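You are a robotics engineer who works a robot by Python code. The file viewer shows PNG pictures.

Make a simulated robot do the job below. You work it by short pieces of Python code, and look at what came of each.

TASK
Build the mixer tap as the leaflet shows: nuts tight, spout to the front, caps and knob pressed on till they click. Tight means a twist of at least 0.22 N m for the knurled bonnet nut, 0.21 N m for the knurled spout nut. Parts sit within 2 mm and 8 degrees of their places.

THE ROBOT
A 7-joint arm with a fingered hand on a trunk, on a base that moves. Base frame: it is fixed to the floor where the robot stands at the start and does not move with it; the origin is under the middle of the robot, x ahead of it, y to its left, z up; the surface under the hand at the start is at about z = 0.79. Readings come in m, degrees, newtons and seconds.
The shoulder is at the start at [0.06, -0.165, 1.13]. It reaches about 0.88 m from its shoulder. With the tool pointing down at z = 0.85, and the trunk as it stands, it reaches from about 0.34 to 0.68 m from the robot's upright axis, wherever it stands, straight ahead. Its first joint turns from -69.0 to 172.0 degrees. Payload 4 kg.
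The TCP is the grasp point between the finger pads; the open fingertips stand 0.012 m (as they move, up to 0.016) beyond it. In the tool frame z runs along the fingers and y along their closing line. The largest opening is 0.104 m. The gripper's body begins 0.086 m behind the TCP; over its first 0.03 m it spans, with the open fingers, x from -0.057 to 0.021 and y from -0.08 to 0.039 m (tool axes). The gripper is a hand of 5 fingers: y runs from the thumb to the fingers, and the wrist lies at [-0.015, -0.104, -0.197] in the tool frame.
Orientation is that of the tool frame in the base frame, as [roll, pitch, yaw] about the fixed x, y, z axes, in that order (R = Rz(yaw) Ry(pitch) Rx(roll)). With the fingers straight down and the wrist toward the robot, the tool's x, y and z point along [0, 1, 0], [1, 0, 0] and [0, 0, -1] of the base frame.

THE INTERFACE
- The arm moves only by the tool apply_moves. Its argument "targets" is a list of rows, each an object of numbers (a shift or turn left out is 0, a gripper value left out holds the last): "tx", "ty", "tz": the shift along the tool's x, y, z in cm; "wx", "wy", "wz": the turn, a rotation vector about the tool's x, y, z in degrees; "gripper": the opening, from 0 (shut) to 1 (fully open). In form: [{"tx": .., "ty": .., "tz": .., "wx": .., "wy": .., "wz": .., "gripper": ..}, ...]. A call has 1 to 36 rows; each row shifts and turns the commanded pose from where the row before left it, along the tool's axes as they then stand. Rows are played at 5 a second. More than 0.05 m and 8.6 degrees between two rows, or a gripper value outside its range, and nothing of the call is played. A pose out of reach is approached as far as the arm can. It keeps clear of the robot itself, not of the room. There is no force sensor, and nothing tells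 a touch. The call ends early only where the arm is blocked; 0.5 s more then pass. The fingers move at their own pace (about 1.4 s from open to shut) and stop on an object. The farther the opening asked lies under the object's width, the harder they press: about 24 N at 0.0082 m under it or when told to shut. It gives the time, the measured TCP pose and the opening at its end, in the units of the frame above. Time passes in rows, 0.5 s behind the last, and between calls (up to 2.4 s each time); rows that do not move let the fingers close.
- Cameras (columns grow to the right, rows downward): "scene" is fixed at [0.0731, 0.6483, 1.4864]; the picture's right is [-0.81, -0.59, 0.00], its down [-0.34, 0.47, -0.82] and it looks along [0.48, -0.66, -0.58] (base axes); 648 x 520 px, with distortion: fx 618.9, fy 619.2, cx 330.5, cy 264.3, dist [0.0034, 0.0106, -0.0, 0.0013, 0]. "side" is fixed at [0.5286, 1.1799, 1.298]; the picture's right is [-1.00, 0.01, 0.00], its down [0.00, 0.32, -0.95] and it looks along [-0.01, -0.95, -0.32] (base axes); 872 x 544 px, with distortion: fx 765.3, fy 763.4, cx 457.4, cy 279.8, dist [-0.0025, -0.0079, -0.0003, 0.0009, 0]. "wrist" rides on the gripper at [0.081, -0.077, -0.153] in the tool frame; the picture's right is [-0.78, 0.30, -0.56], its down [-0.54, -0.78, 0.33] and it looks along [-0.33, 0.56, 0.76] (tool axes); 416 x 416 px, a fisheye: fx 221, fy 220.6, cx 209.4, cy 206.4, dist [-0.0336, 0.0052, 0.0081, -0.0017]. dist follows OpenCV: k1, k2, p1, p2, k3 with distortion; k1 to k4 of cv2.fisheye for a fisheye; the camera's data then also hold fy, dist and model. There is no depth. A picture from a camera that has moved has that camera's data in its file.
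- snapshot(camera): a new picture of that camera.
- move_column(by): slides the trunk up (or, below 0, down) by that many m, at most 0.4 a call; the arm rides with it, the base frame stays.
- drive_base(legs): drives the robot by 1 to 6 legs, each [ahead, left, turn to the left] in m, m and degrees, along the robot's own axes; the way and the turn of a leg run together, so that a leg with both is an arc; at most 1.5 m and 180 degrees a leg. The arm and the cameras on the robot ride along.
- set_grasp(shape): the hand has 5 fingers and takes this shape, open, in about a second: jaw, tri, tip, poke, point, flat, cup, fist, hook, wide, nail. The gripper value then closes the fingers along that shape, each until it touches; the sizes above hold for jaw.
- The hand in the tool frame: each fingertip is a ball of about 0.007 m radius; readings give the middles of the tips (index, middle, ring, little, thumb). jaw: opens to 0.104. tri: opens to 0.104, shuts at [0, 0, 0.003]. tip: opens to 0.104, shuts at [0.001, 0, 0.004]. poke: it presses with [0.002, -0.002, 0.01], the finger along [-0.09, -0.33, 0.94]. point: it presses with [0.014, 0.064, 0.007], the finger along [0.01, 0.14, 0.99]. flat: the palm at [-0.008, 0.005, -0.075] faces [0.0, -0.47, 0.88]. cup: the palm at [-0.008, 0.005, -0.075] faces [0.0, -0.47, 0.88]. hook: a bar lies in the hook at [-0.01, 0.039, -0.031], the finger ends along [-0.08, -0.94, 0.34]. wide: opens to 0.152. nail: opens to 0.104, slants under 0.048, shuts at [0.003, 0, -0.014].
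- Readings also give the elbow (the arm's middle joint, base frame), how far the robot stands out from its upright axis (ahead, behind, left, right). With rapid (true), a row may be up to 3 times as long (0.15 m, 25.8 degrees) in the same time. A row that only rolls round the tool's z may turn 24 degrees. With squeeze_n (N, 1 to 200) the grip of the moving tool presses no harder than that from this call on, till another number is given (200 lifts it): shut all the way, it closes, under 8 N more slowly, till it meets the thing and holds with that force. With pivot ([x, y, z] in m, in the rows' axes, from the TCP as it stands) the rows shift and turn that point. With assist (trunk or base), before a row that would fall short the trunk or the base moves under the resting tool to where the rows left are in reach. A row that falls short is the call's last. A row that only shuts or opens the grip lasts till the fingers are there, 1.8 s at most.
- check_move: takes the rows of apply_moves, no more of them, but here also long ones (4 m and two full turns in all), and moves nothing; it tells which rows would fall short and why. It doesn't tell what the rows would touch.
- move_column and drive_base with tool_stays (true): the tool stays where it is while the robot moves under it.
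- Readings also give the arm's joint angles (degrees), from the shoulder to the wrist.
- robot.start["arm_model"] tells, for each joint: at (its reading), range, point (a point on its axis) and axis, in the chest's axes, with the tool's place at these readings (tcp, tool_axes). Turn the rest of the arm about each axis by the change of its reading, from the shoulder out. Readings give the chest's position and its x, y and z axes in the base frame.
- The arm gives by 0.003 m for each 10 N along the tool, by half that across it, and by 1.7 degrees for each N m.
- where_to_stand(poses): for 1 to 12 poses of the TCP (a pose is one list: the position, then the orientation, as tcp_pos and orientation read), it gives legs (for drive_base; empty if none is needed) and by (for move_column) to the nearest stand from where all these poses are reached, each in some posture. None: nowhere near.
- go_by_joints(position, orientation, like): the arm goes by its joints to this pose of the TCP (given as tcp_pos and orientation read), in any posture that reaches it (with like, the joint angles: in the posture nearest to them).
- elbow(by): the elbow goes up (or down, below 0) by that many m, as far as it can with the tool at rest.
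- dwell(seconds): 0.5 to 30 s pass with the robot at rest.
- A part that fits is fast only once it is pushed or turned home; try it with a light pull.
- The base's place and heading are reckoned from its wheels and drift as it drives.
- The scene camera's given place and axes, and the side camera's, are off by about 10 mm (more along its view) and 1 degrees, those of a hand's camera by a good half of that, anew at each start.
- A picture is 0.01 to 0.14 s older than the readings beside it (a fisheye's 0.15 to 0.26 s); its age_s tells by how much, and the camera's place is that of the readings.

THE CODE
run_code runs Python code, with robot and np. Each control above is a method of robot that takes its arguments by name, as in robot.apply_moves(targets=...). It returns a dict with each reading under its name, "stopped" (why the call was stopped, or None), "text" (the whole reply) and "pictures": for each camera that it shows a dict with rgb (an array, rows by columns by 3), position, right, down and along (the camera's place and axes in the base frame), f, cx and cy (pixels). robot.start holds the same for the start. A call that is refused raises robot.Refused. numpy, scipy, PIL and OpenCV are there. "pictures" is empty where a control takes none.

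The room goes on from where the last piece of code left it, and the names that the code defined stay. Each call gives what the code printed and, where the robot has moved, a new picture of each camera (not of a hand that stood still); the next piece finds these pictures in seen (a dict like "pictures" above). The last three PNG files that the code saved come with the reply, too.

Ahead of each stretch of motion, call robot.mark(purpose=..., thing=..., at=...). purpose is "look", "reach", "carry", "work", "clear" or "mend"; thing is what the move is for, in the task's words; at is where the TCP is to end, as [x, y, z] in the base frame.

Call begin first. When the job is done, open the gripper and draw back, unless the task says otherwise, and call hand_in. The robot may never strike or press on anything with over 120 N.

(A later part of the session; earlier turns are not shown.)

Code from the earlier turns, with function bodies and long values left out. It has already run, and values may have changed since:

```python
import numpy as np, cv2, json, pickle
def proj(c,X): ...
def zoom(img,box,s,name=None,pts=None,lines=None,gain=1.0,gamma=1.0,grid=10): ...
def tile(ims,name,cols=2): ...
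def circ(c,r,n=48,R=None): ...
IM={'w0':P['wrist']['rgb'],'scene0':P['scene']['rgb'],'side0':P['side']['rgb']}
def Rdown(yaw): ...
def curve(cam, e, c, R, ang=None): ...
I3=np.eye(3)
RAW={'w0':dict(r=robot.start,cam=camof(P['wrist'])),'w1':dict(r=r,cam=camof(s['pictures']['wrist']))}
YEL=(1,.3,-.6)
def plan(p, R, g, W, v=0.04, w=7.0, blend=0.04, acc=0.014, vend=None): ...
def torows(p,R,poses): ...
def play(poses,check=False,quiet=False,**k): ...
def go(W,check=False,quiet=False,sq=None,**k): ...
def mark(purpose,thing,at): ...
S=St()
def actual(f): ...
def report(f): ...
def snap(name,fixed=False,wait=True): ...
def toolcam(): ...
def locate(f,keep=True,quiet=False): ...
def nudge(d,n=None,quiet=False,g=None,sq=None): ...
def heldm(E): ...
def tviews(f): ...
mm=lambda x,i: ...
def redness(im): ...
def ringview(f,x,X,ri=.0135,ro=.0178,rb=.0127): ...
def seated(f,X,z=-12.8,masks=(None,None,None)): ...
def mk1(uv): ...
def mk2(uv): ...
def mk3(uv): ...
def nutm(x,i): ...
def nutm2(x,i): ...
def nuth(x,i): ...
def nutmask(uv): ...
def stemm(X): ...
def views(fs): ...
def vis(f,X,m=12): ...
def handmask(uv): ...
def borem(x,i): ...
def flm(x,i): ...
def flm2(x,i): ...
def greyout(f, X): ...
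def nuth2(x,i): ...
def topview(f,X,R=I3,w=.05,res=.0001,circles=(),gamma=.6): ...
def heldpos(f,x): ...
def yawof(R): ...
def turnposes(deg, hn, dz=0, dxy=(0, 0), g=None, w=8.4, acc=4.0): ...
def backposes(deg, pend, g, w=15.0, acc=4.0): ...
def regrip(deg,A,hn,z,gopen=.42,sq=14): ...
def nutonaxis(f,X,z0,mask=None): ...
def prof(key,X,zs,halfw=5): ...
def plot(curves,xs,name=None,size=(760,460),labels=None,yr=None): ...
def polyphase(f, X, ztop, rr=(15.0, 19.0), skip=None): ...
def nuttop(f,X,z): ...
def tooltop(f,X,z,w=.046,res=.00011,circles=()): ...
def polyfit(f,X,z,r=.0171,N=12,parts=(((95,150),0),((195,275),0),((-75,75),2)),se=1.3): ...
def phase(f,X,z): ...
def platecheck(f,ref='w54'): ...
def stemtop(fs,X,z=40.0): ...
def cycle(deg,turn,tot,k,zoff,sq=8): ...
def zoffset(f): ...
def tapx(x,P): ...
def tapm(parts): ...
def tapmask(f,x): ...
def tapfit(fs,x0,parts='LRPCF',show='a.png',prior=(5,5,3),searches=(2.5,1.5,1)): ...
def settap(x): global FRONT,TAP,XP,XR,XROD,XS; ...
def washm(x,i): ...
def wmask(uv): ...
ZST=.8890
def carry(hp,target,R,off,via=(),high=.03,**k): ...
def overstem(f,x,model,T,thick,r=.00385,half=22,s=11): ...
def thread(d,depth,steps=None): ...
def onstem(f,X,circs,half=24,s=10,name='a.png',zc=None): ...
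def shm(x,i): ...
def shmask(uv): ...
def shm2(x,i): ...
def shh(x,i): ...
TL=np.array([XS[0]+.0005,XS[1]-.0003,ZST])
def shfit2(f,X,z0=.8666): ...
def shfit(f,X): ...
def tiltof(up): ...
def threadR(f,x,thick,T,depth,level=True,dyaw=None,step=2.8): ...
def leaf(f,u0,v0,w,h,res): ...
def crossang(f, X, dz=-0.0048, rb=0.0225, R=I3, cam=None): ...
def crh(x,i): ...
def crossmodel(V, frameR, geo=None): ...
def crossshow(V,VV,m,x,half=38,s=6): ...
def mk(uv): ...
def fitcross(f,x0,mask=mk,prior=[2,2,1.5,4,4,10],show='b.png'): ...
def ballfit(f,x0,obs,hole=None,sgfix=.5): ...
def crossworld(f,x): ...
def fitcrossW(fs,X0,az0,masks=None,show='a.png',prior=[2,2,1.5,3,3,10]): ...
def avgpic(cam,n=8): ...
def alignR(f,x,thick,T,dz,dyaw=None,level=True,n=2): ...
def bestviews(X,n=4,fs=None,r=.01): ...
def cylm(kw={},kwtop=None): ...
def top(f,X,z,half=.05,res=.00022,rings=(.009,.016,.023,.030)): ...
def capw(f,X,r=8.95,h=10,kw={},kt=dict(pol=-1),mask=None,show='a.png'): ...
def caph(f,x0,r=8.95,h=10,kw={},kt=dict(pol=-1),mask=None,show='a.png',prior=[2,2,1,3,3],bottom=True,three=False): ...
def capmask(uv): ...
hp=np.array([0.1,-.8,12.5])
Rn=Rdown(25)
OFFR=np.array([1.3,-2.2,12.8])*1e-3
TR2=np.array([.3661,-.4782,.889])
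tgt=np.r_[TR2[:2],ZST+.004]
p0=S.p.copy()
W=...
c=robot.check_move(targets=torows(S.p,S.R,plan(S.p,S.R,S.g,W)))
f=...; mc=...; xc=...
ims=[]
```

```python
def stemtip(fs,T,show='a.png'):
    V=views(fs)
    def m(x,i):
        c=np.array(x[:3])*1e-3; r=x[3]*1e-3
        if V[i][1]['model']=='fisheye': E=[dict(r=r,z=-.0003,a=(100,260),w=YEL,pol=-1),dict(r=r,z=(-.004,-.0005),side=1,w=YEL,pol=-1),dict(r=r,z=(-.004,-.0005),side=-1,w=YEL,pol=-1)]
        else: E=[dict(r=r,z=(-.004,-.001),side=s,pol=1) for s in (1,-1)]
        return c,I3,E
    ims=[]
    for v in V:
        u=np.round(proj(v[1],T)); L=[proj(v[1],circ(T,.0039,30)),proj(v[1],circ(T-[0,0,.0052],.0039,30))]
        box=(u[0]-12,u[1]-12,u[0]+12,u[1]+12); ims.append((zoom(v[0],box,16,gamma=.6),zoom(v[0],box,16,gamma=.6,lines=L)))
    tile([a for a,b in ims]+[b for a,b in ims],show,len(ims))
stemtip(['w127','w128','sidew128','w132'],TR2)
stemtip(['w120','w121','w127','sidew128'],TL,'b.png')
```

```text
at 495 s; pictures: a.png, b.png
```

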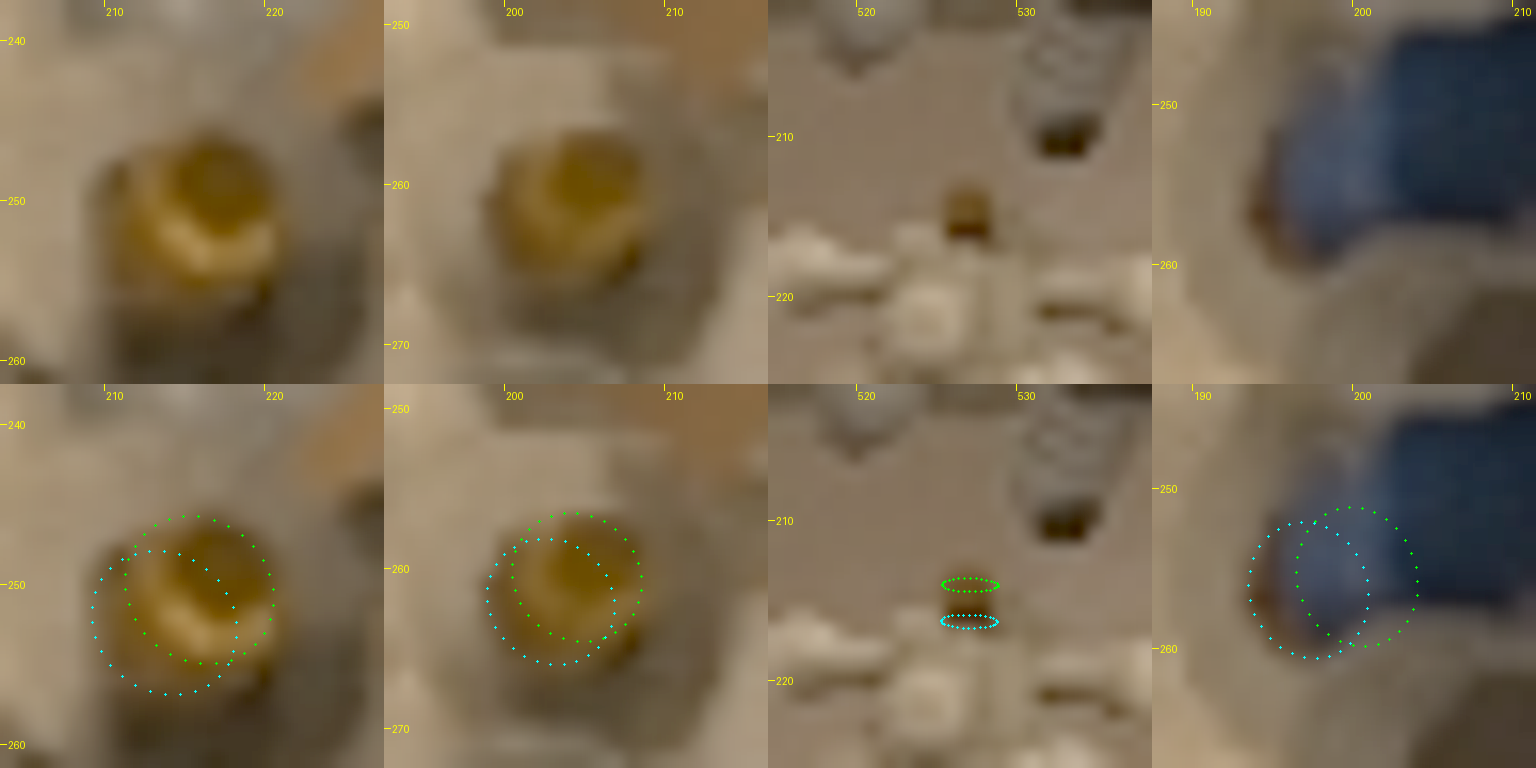

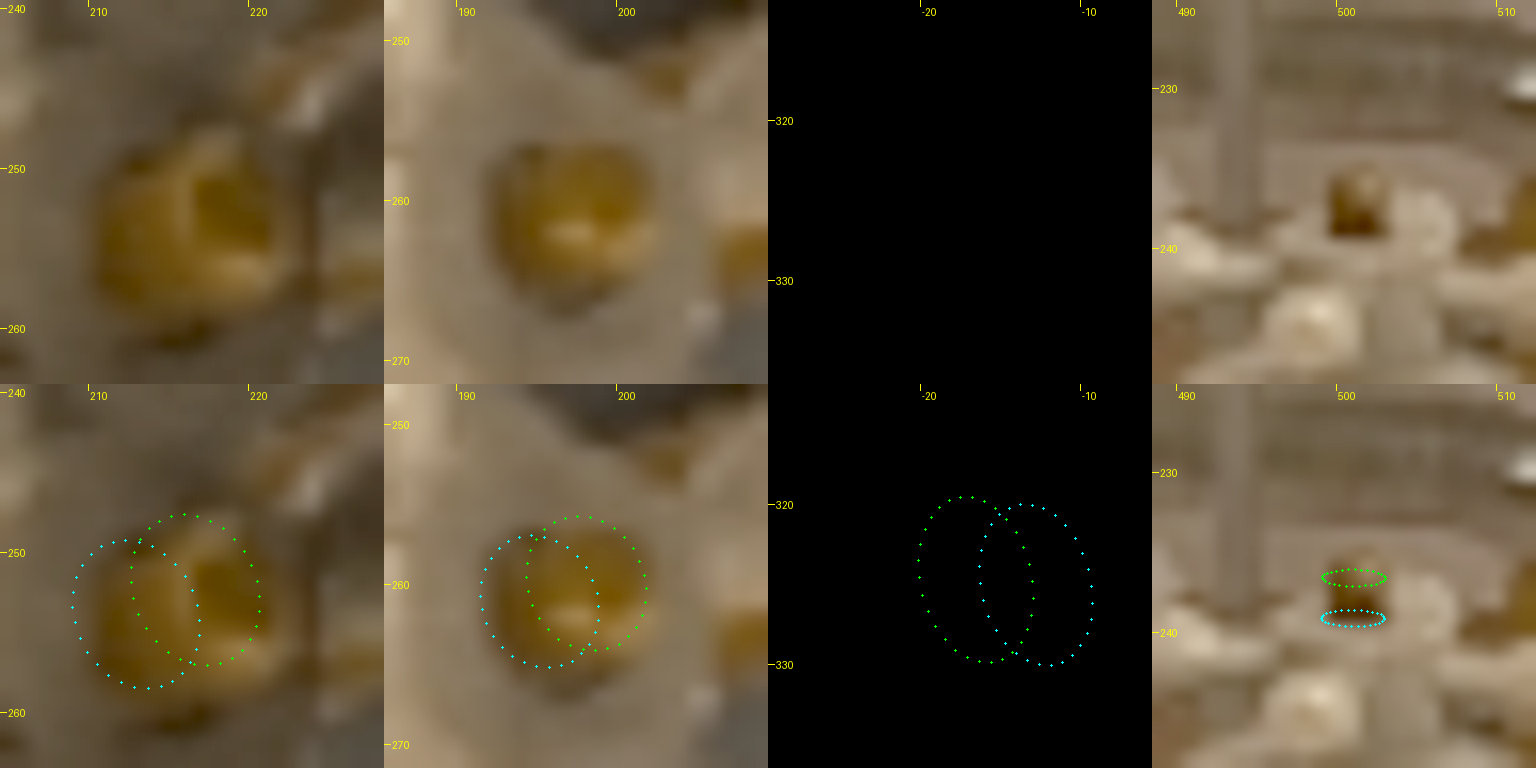

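```python
TL2=np.array([.4350,-.2900,.889])
mark('carry','blue cap',[.3667,-.4788,.899])
thread([.75,.65],7.0)
snap('w133',True); f='w133'; locate(f); report(f); print(RAW[f]['r']['fingertips'])
def capcmp(fs,x,name='a.png',side=True):
    ims=[]
    for k in fs:
        cc,R,E=mc(np.array(x),0); L=[curve(toolcam(),e,cc,R)[0] for e in E]
        ims.append(zoom(IM[k],(184,232,228,276),11,gamma=.55,lines=L))
    for k in fs:
        V=tviews(k); u=np.round(proj(V[2][1],[0,0,.012]))
        if k==fs[0]: u0=u
        ims.append(zoom(IM['side'+k],(u0[0]-15,u0[1]-13,u0[0]+15,u0[1]+17),16,gamma=.7))
    tile(ims,name,len(fs))
xh=[-.1,-.8,2.5,0,-1]
capcmp(['w132','w133'],xh)
```

```text
4 rows t 496.2 tcp [0.3688, -0.4779, 0.9013] [-179.9, 0.0, 25.0] err [ 3.  -1.8 15.6] [ 0.1  0.  -0. ] w 0.0076 q [96.8, 107.1, -99.6, 100.3, -125.9, 69.3, -114.7] chest 1.1285 stop None turn [150.0, -40.0] []
w133 cam-derived minus cmd [ 3.1  -3.7  13.01] [0.12 0.05 0.14]  reading minus cmd [ 1.8  -2.88 11.8 ] [ 0.09  0.04 -0.  ]
w133 marks 69 rms 0.052 dp [-0.33  0.25  0.37  0.08  0.1  -0.06]
w133 act [ 0.3679 -0.4792  0.8985] | act-cam [-1.   0.7 -0.2] [ 0.08  0.1  -0.06] | act-read [ 0.3 -0.2  1. ] [0.11 0.11 0.08] | act-cmd [ 2.1 -3.  12.8] [0.2  0.15 0.08]
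[[0.0084, 0.0099, 0.0052], [-0.0097, 0.011, 0.0038], [-0.0253, -0.0037, -0.0655], [-0.037, -0.0058, -0.0709], [0.0002, -0.015, 0.0032]]
at 497 s; pictures: scene, wrist, side, a.png
```

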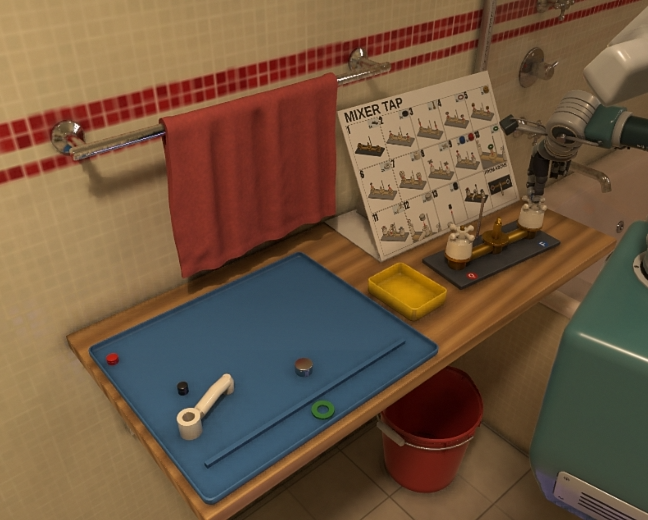

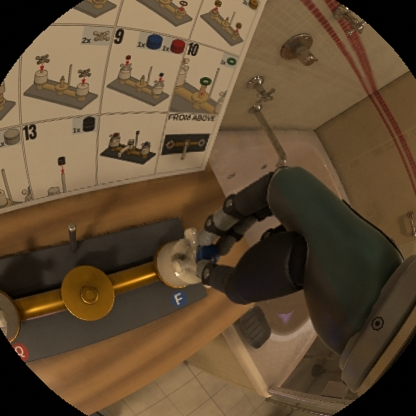

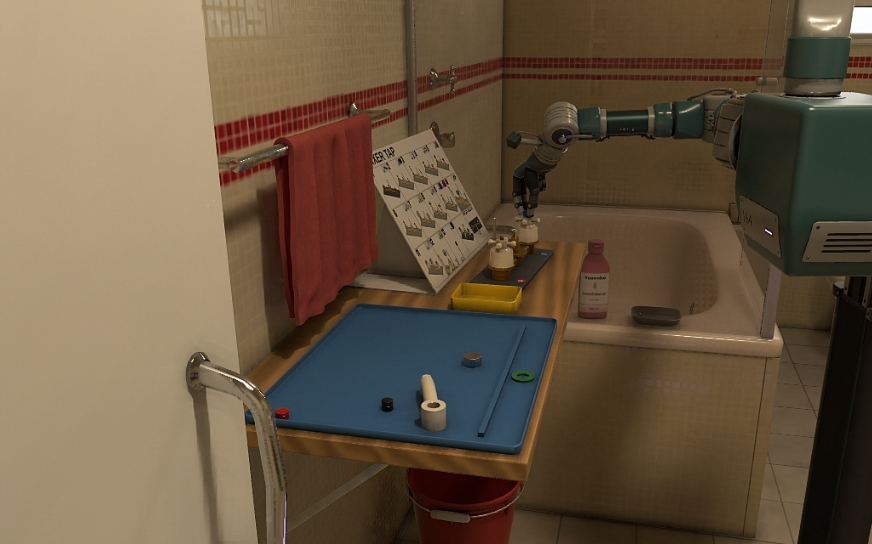

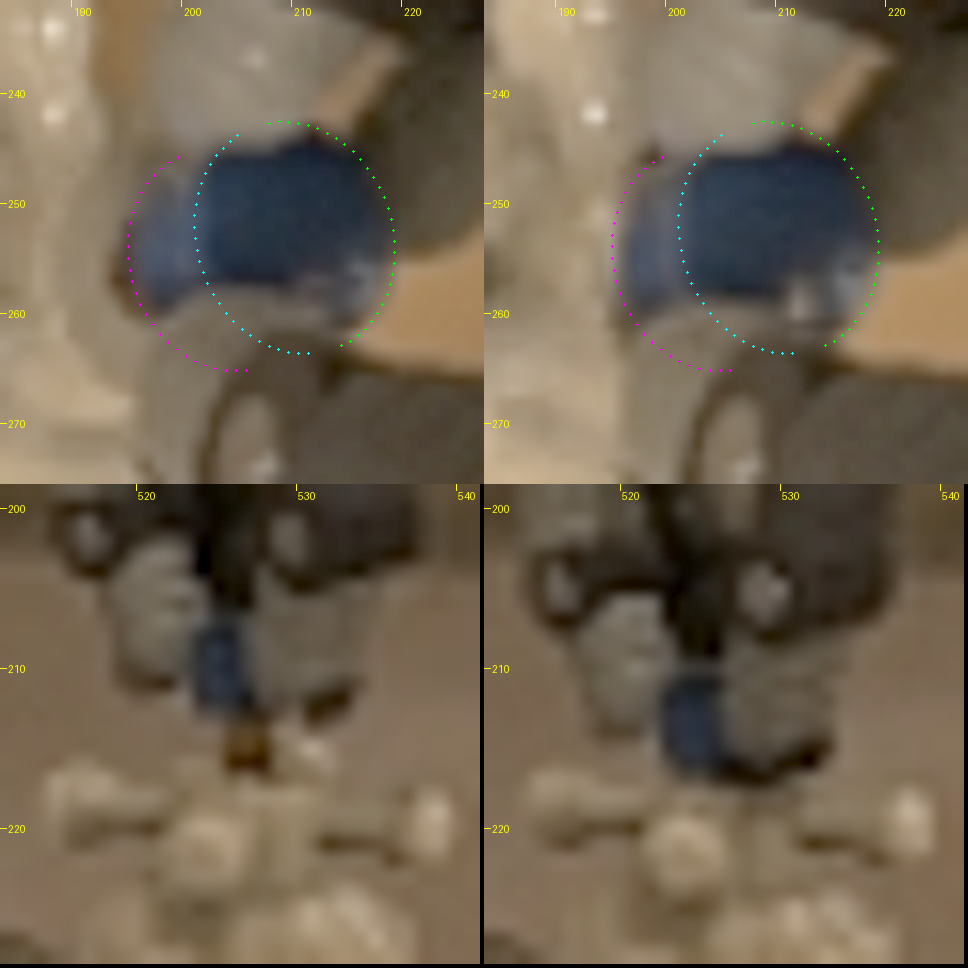

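```python
mark('work','blue cap',[.367,-.479,.896])
p=S.p.copy()
r=play([(p+np.array(d)*1e-3,S.R,0) for d in [(-.4,.1,-.5),(-.7,.2,-2),(-.7,.2,-3.6),(-.7,.2,-5.2),(-.7,.2,-6.8)]],squeeze_n=16)
snap('w134',True); f='w134'; locate(f); report(f); print(RAW[f]['r']['fingertips'])
capcmp(['w132','w133','w134'],xh)
```

```text
5 rows t 498.0 tcp [0.3678, -0.4768, 0.8955] [179.9, -0.2, 25.0] err [ 2.7 -0.9 16.6] [-0.  -0.2 -0. ] w 0.0062 q [96.4, 107.1, -100.2, 100.4, -126.3, 68.4, -113.9] chest 1.1294 stop None turn [150.0, -40.0] []
w134 cam-derived minus cmd [ 2.51 -2.45 16.65] [ 0.14 -0.14  0.25]  reading minus cmd [ 2.5  -0.58 16.6 ] [-0.01 -0.22 -0.  ]
w134 marks 71 rms 0.041 dp [ 0.42 -0.88  0.53 -0.11 -0.01 -0.11]
w134 act [ 0.368  -0.4783  0.8961] | act-cam [0.4 0.  0.5] [-0.11 -0.01 -0.11] | act-read [ 0.4 -1.8  0.6] [0.03 0.07 0.15] | act-cmd [ 2.9 -2.4 17.2] [ 0.02 -0.16  0.15]
[[0.0091, 0.0086, 0.0052], [-0.0097, 0.011, 0.0038], [-0.0253, -0.0037, -0.0655], [-0.037, -0.0058, -0.0709], [-0.0014, -0.0136, 0.0026]]
at 498 s; pictures: scene, wrist, side, a.png
```

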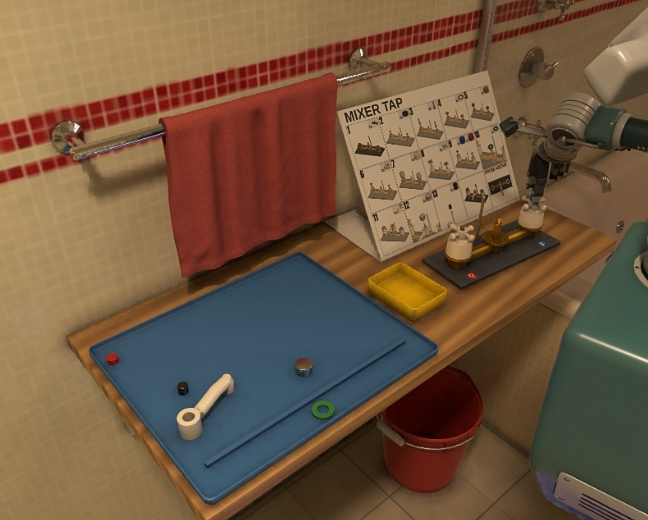

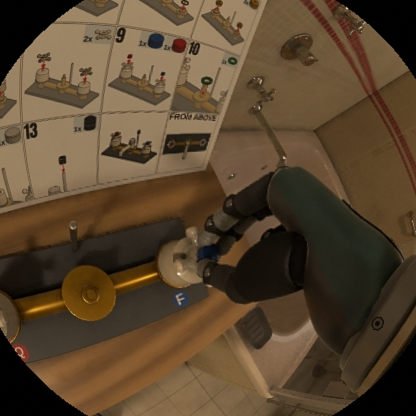

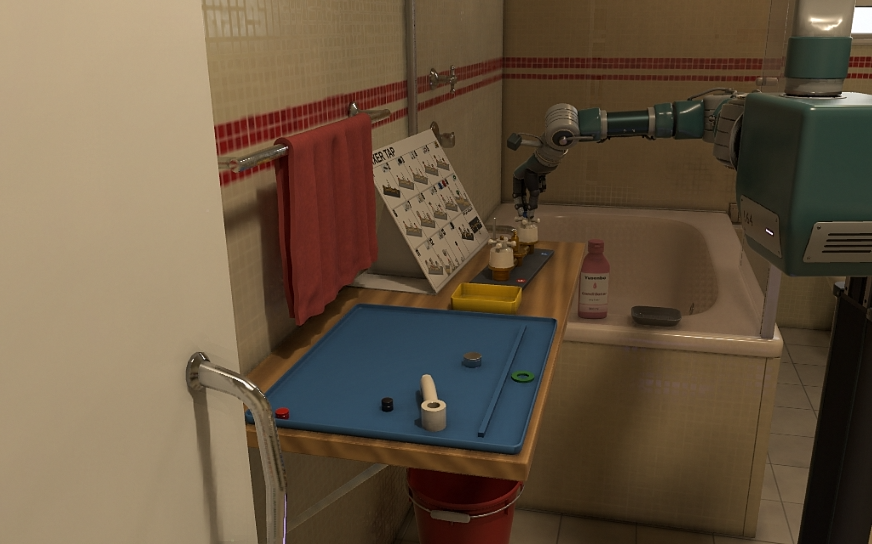

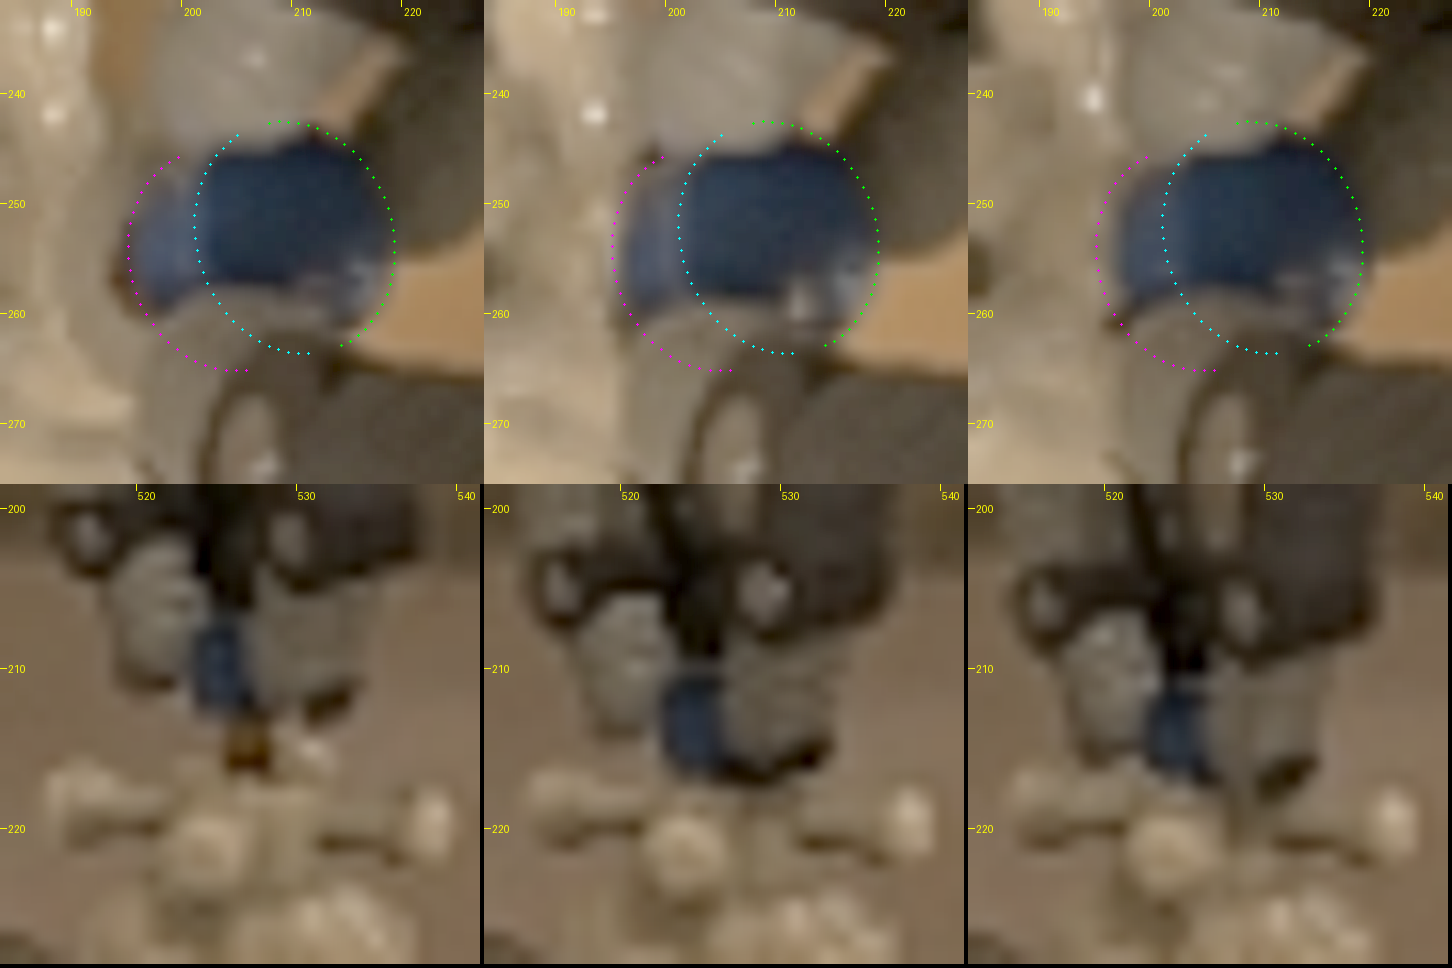

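```python
mark('work','blue cap',[.367,-.479,.899])
p=S.p.copy()
r=play([(p+np.array(d)*1e-3,S.R,0) for d in [(0,0,2),(0,0,4),(0,0,4.6),(0,0,5.8),(0,0,7.0)]],squeeze_n=4)
snap('w135',True); f='w135'; locate(f); report(f); print(RAW[f]['r']['fingertips'])
capcmp(['w133','w134','w135'],xh)
```

```text
5 rows t 499.9 tcp [0.3668, -0.4784, 0.8981] [-179.8, 0.0, 25.1] err [ 1.7 -2.5 12.2] [0.2 0.1 0.1] w 0.0073 q [96.3, 107.2, -99.5, 100.6, -125.9, 69.1, -114.4] chest 1.1301 stop None turn [150.0, -40.0] []
w135 cam-derived minus cmd [ 1.57 -3.26 11.71] [0.29 0.05 0.13]  reading minus cmd [ 1.8  -2.48 12.2 ] [0.09 0.04 0.1 ]
w135 marks 71 rms 0.064 dp [ 0.18  0.16  0.57 -0.08  0.05 -0.06]
w135 act [ 0.367  -0.4786  0.8984] | act-cam [0.3 0.6 0.8] [-0.08  0.05 -0.06] | act-read [ 0.1 -0.2  0.3] [ 0.11  0.06 -0.03] | act-cmd [ 1.9 -2.7 12.5] [0.21 0.1  0.07]
[[0.0081, 0.0095, 0.005], [-0.0084, 0.0109, 0.0041], [-0.0255, -0.0052, -0.0633], [-0.0372, -0.0073, -0.0678], [0.0007, -0.0151, 0.0028]]
at 500 s; pictures: scene, wrist, side, a.png
```

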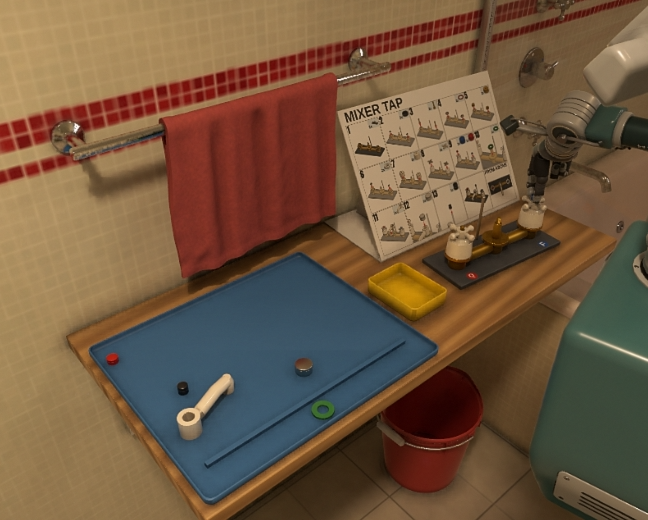

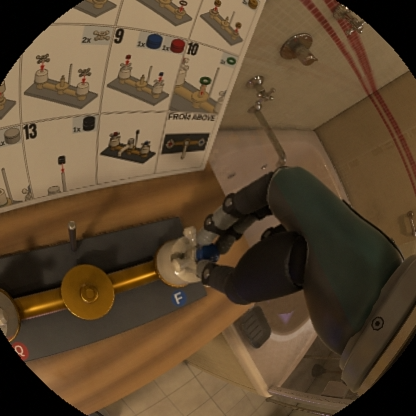

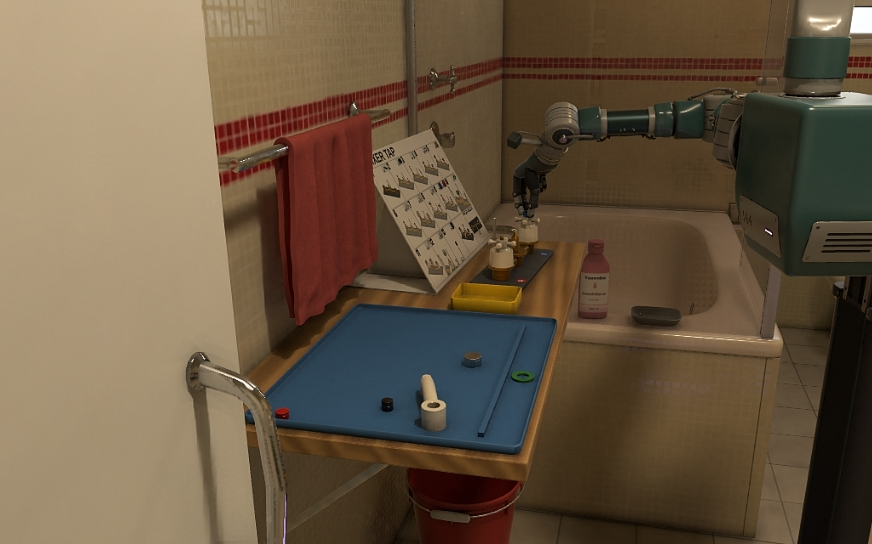

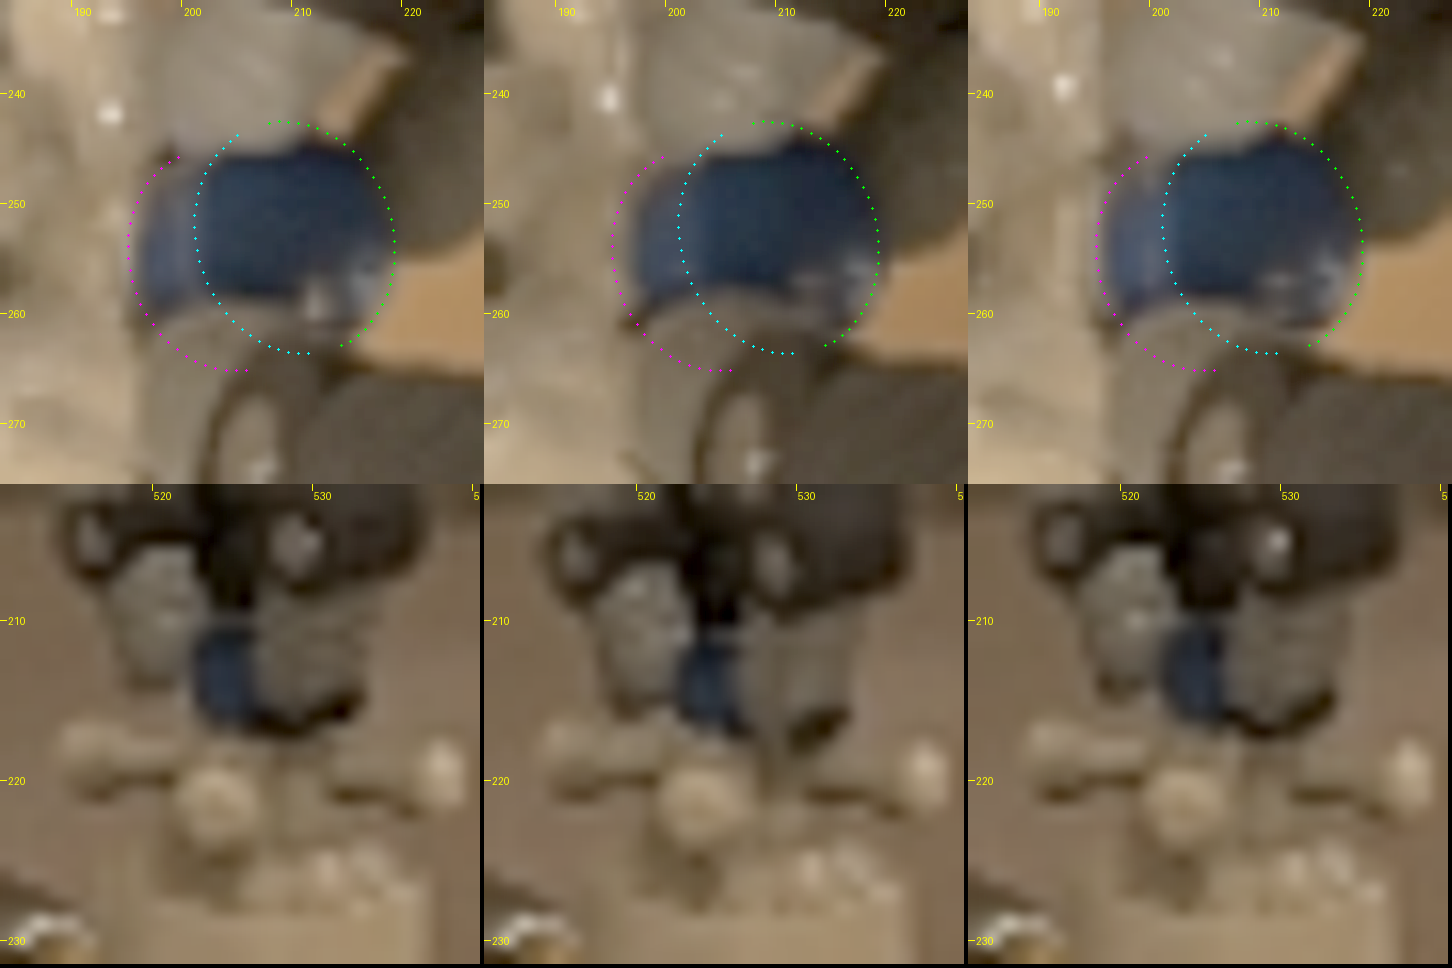

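```python
p=S.p.copy()
r=play([(p+np.array(d)*1e-3,S.R,0) for d in [(0,0,1),(0,0,2),(0,0,2.6)]])
snap('w136',True); f='w136'; locate(f); report(f); print(RAW[f]['r']['fingertips'])
capcmp(['w134','w135','w136'],xh)
```

```text
3 rows t 501.2 tcp [0.3659, -0.4775, 0.9003] [-179.8, 0.0, 25.1] err [ 0.8 -1.6 11.8] [0.2 0.1 0.1] w 0.0071 q [96.2, 107.3, -99.1, 100.8, -125.8, 69.5, -114.4] chest 1.13 stop None turn [150.0, -40.0] []
w136 cam-derived minus cmd [ 3.72 -3.41 12.67] [0.16 0.09 0.15]  reading minus cmd [ 0.9  -1.48 11.8 ] [0.18 0.08 0.1 ]
w136 marks 72 rms 0.045 dp [-0.3   0.31 -0.58  0.04  0.04 -0.07]
w136 act [ 0.3671 -0.4781  0.9002] | act-cam [-1.7  1.3 -1. ] [ 0.04  0.04 -0.07] | act-read [ 1.1 -0.7 -0.1] [ 0.02  0.04 -0.02] | act-cmd [ 2.  -2.1 11.7] [0.21 0.12 0.08]
[[0.0081, 0.0095, 0.005], [-0.0084, 0.0109, 0.0041], [-0.0255, -0.0052, -0.0633], [-0.0372, -0.0073, -0.0678], [0.0007, -0.0151, 0.0028]]
at 502 s; pictures: scene, wrist, side, a.png
```

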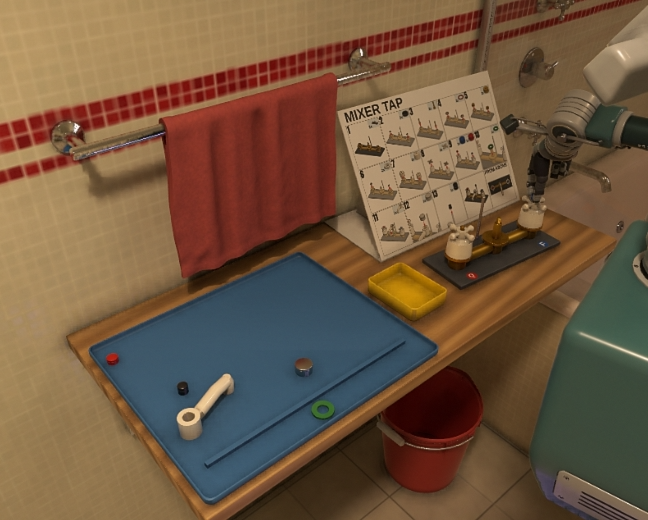

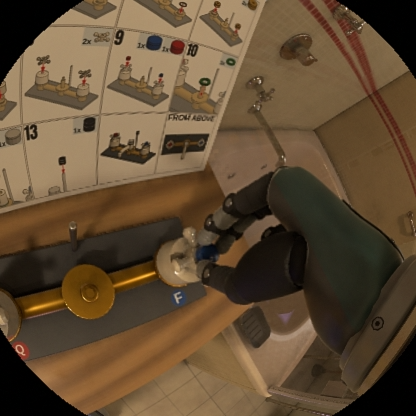

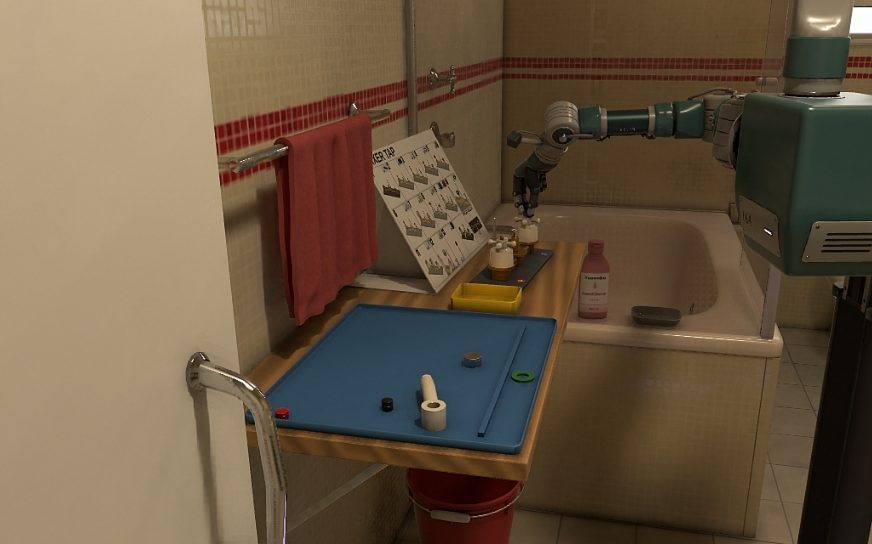

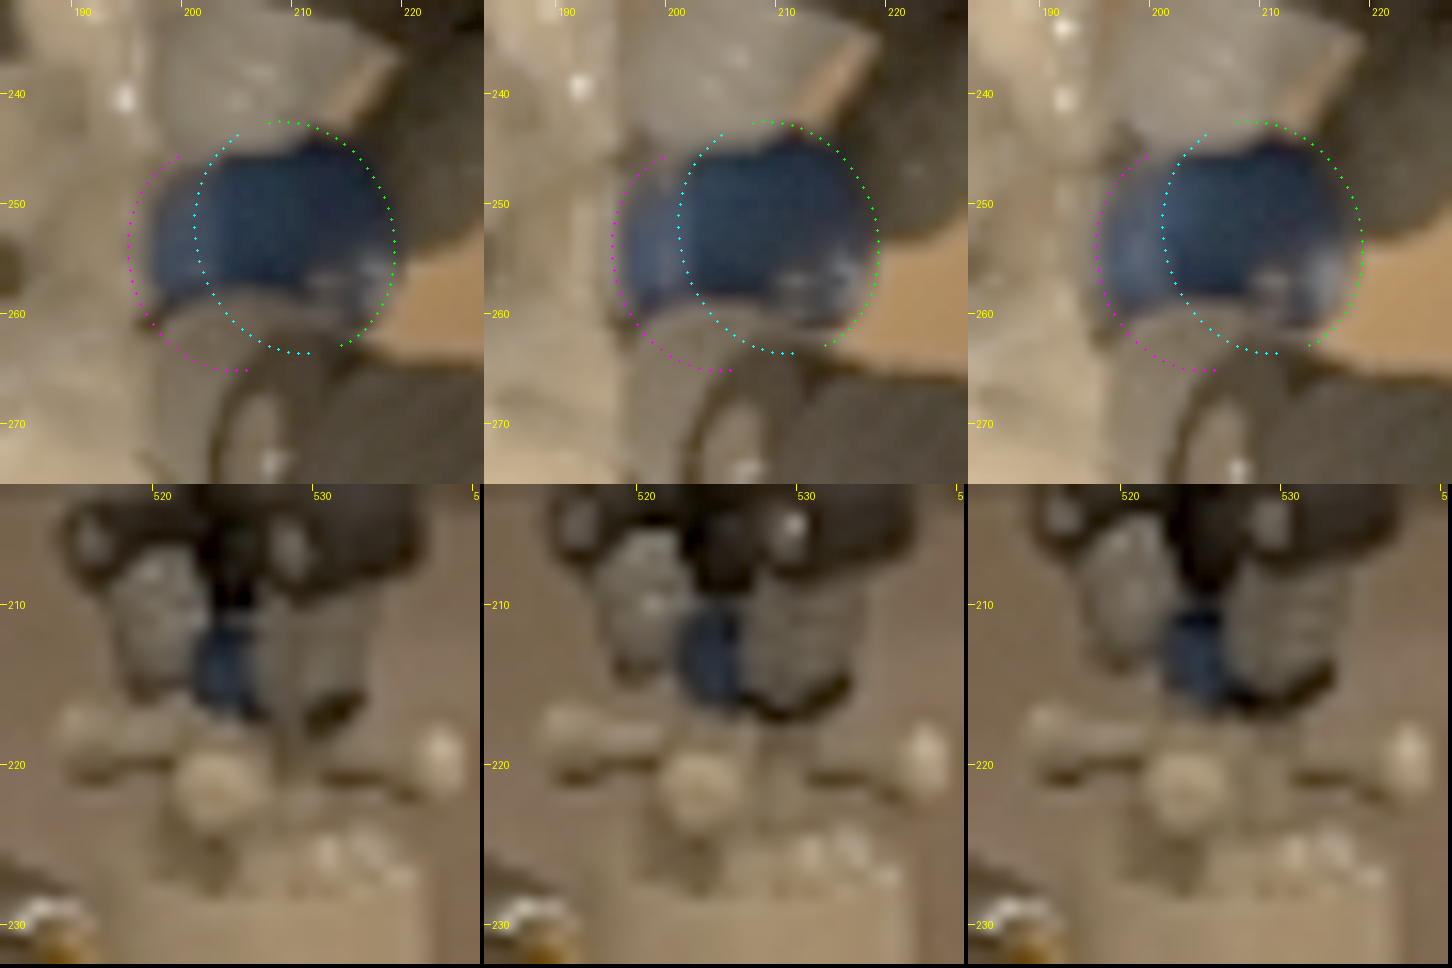

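```python
def blueprof(k,u0,u1,v0,v1,col=(-1,0,1)):
    im=IM[k].astype(float)[v0:v1,u0:u1]; q=(im@np.array(col))/(im.sum(2)+30); return q.mean(1)
for k in ('w132','w133','w134','w135','w136'):
    q=blueprof('side'+k,524,526,205,221); w=np.clip(q-q.min()-.03,0,None); 
    print(k,round(actual(k)[0][2],4),'centroid',round((w*np.arange(205,221)).sum()/w.sum(),2),q.round(2))
```

```text
w132 0.9061 centroid 209.55 [-0.12 -0.08 -0.02  0.04  0.06  0.08  0.05 -0.01 -0.09 -0.13 -0.17 -0.16 -0.16 -0.16 -0.16 -0.13]
w133 0.8985 centroid 213.05 [-0.09 -0.13 -0.17 -0.19 -0.14 -0.05  0.02  0.11  0.12  0.13  0.1  -0.01 -0.12 -0.12 -0.16 -0.12]
w134 0.8961 centroid 213.66 [-0.13 -0.1  -0.12 -0.12 -0.12 -0.14 -0.02  0.09  0.11  0.11  0.1   0.04 -0.07 -0.1  -0.15 -0.13]
w135 0.8984 centroid 212.87 [-0.1  -0.11 -0.16 -0.17 -0.16 -0.03  0.03  0.08  0.1   0.1   0.06 -0.03 -0.1  -0.13 -0.17 -0.13]
w136 0.9002 centroid 212.71 [-0.12 -0.12 -0.12 -0.16 -0.12 -0.03  0.09  0.11  0.12  0.11  0.06 -0.04 -0.12 -0.13 -0.16 -0.13]
at 502 s; pictures: none, as the robot has not moved
```

```python
p=S.p.copy()
r=play([(p+np.array(d)*1e-3,S.R,0) for d in [(0,0,1.2),(0,0,2.4),(0,0,3.6)]])
snap('w137',True); f='w137'; locate(f); report(f); print(RAW[f]['r']['fingertips'])
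capcmp(['w135','w136','w137'],xh)
k='w137'; q=blueprof('side'+k,524,526,205,221); w=np.clip(q-q.min()-.03,0,None); print(k,round(actual(k)[0][2],4),'centroid',round((w*np.arange(205,221)).sum()/w.sum(),2),q.round(2))
```

```text
3 rows t 503.0 tcp [0.3673, -0.4769, 0.9054] [-179.9, -0.1, 25.1] err [ 2.2 -1.  13.3] [ 0.1 -0.   0.1] w 0.0065 q [96.3, 107.3, -98.4, 100.8, -125.5, 70.0, -114.9] chest 1.1287 stop None turn [150.0, -40.0] []
w137 cam-derived minus cmd [ 2.26 -3.64 11.89] [ 0.22 -0.02  0.13]  reading minus cmd [ 2.2  -1.18 13.3 ] [0.18 0.08 0.1 ]
w137 marks 73 rms 0.05 dp [ 0.02  0.26  0.37  0.01  0.1  -0.05]
w137 act [ 0.3674 -0.4781  0.9051] | act-cam [-0.   1.5  1.1] [ 0.01  0.1  -0.05] | act-read [ 0.1 -1.  -0.3] [ 0.05 -0.01 -0.02] | act-cmd [ 2.3 -2.1 13. ] [0.23 0.08 0.08]
[[0.0085, 0.0053, 0.0034], [-0.0089, 0.0098, 0.0034], [-0.0245, -0.006, -0.0609], [-0.0355, -0.0066, -0.0671], [0.0011, -0.0093, 0.002]]
w137 0.9051 centroid 213.74 [-0.12 -0.13 -0.1  -0.14 -0.14 -0.14 -0.09 -0.03  0.06  0.06  0.05 -0.02 -0.08 -0.12 -0.16 -0.14]
at 503 s; pictures: scene, wrist, side, a.png
```

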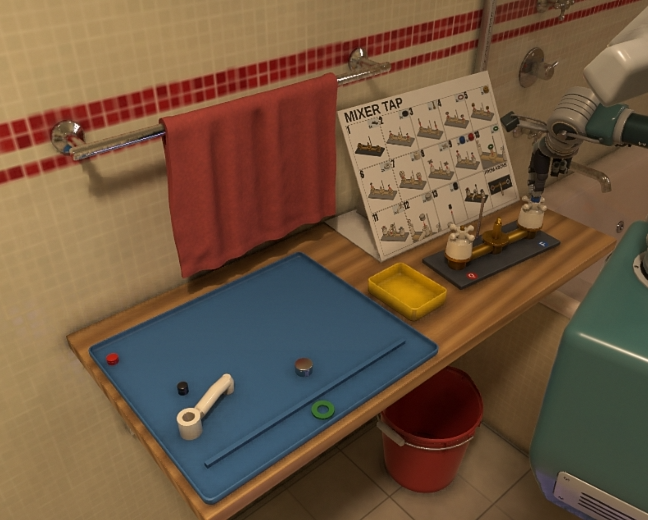

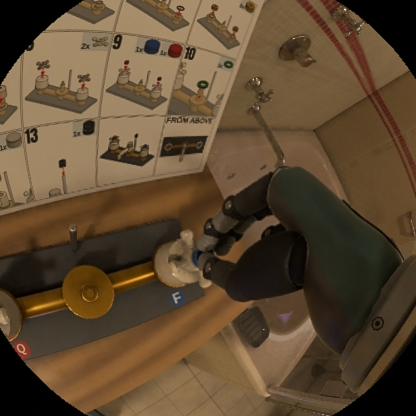

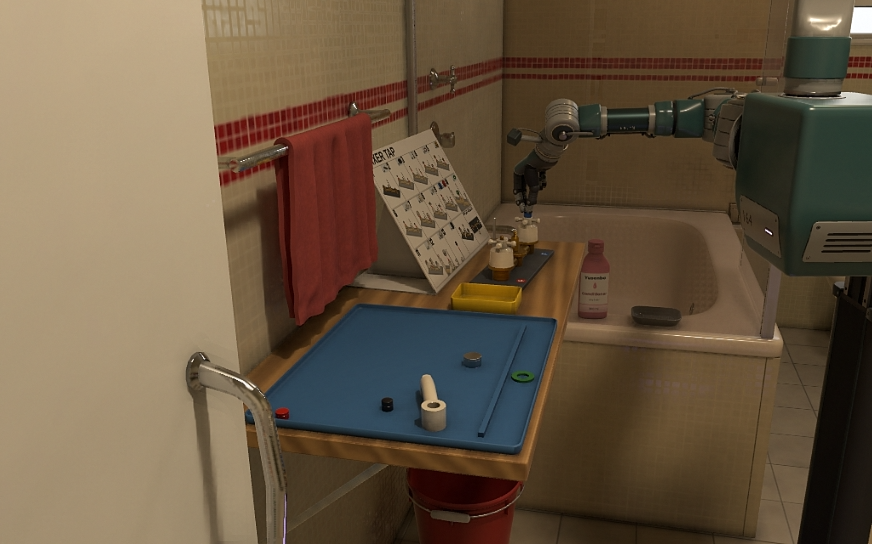

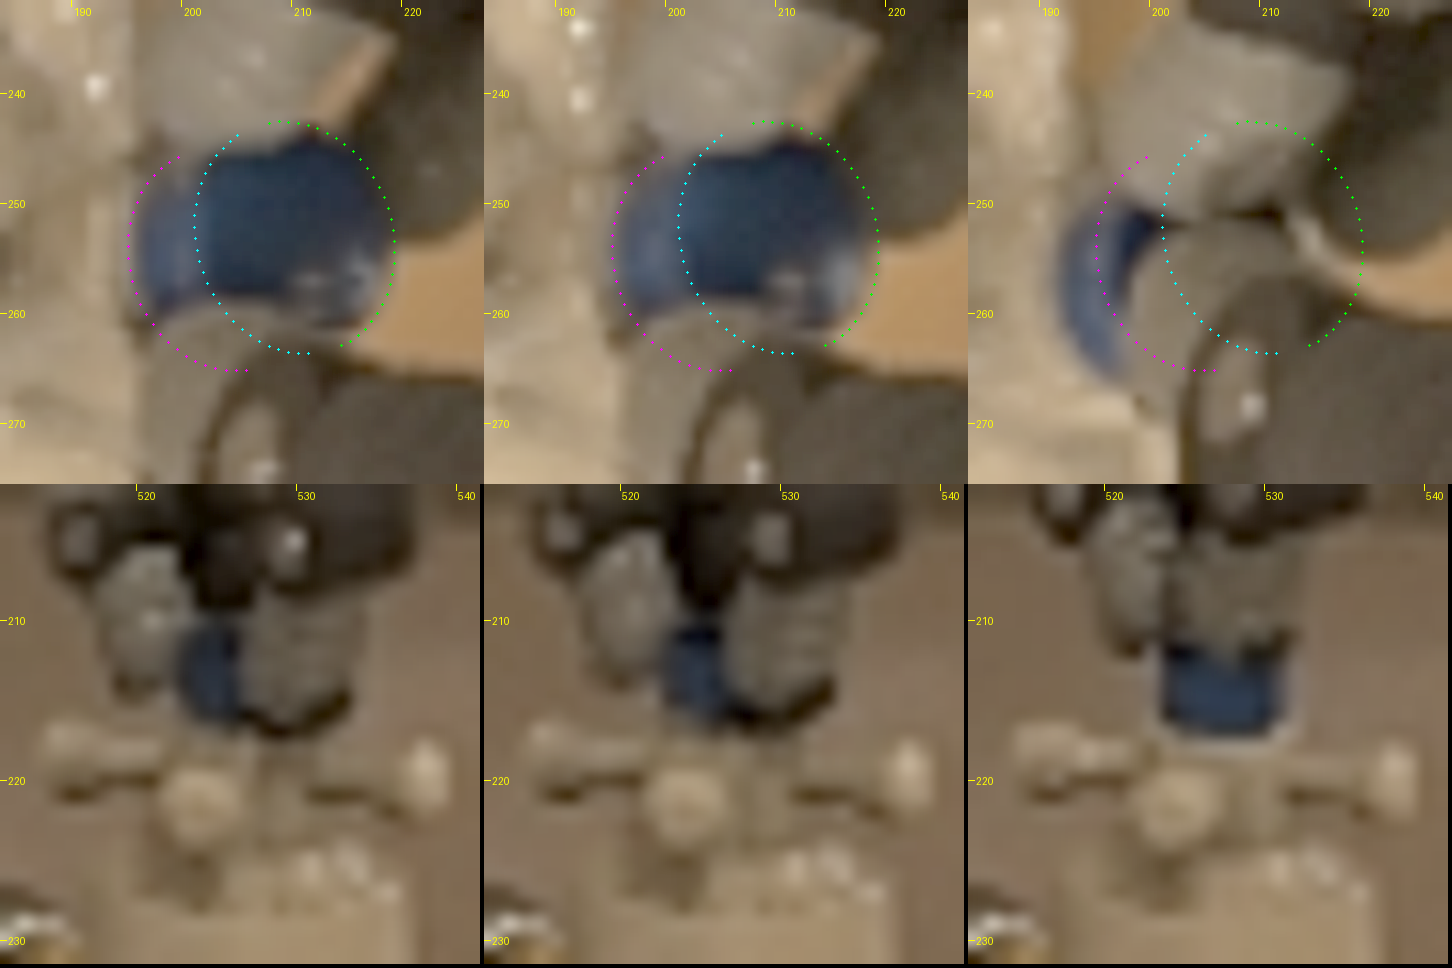

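```python
IM['sceneA137']=avgpic('scene'); IM['sideA137']=avgpic('side')
def capseat(fs,T,zb,name='a.png',r=.009,h=.010,half=12):
    ims=[]
    for im,c in views(fs):
        u=np.round(proj(c,np.r_[T[:2],zb+.002])); hh=half*2 if c['model']=='fisheye' else half; box=(u[0]-hh,u[1]-hh,u[0]+hh,u[1]+hh); s=int(480/2/hh)
        L=[proj(c,circ(np.r_[T[:2],zb],r,40)),proj(c,circ(np.r_[T[:2],zb+h],r,40))]
        ims.append((zoom(im,box,s,gamma=.6),zoom(im,box,s,gamma=.6,lines=L)))
    tile([a for a,b in ims]+[b for a,b in ims],name,len(ims))
capseat(['w137','sceneA137','sideA137'],TR2,.8837)
```

```text
at 503 s; pictures: a.png
```

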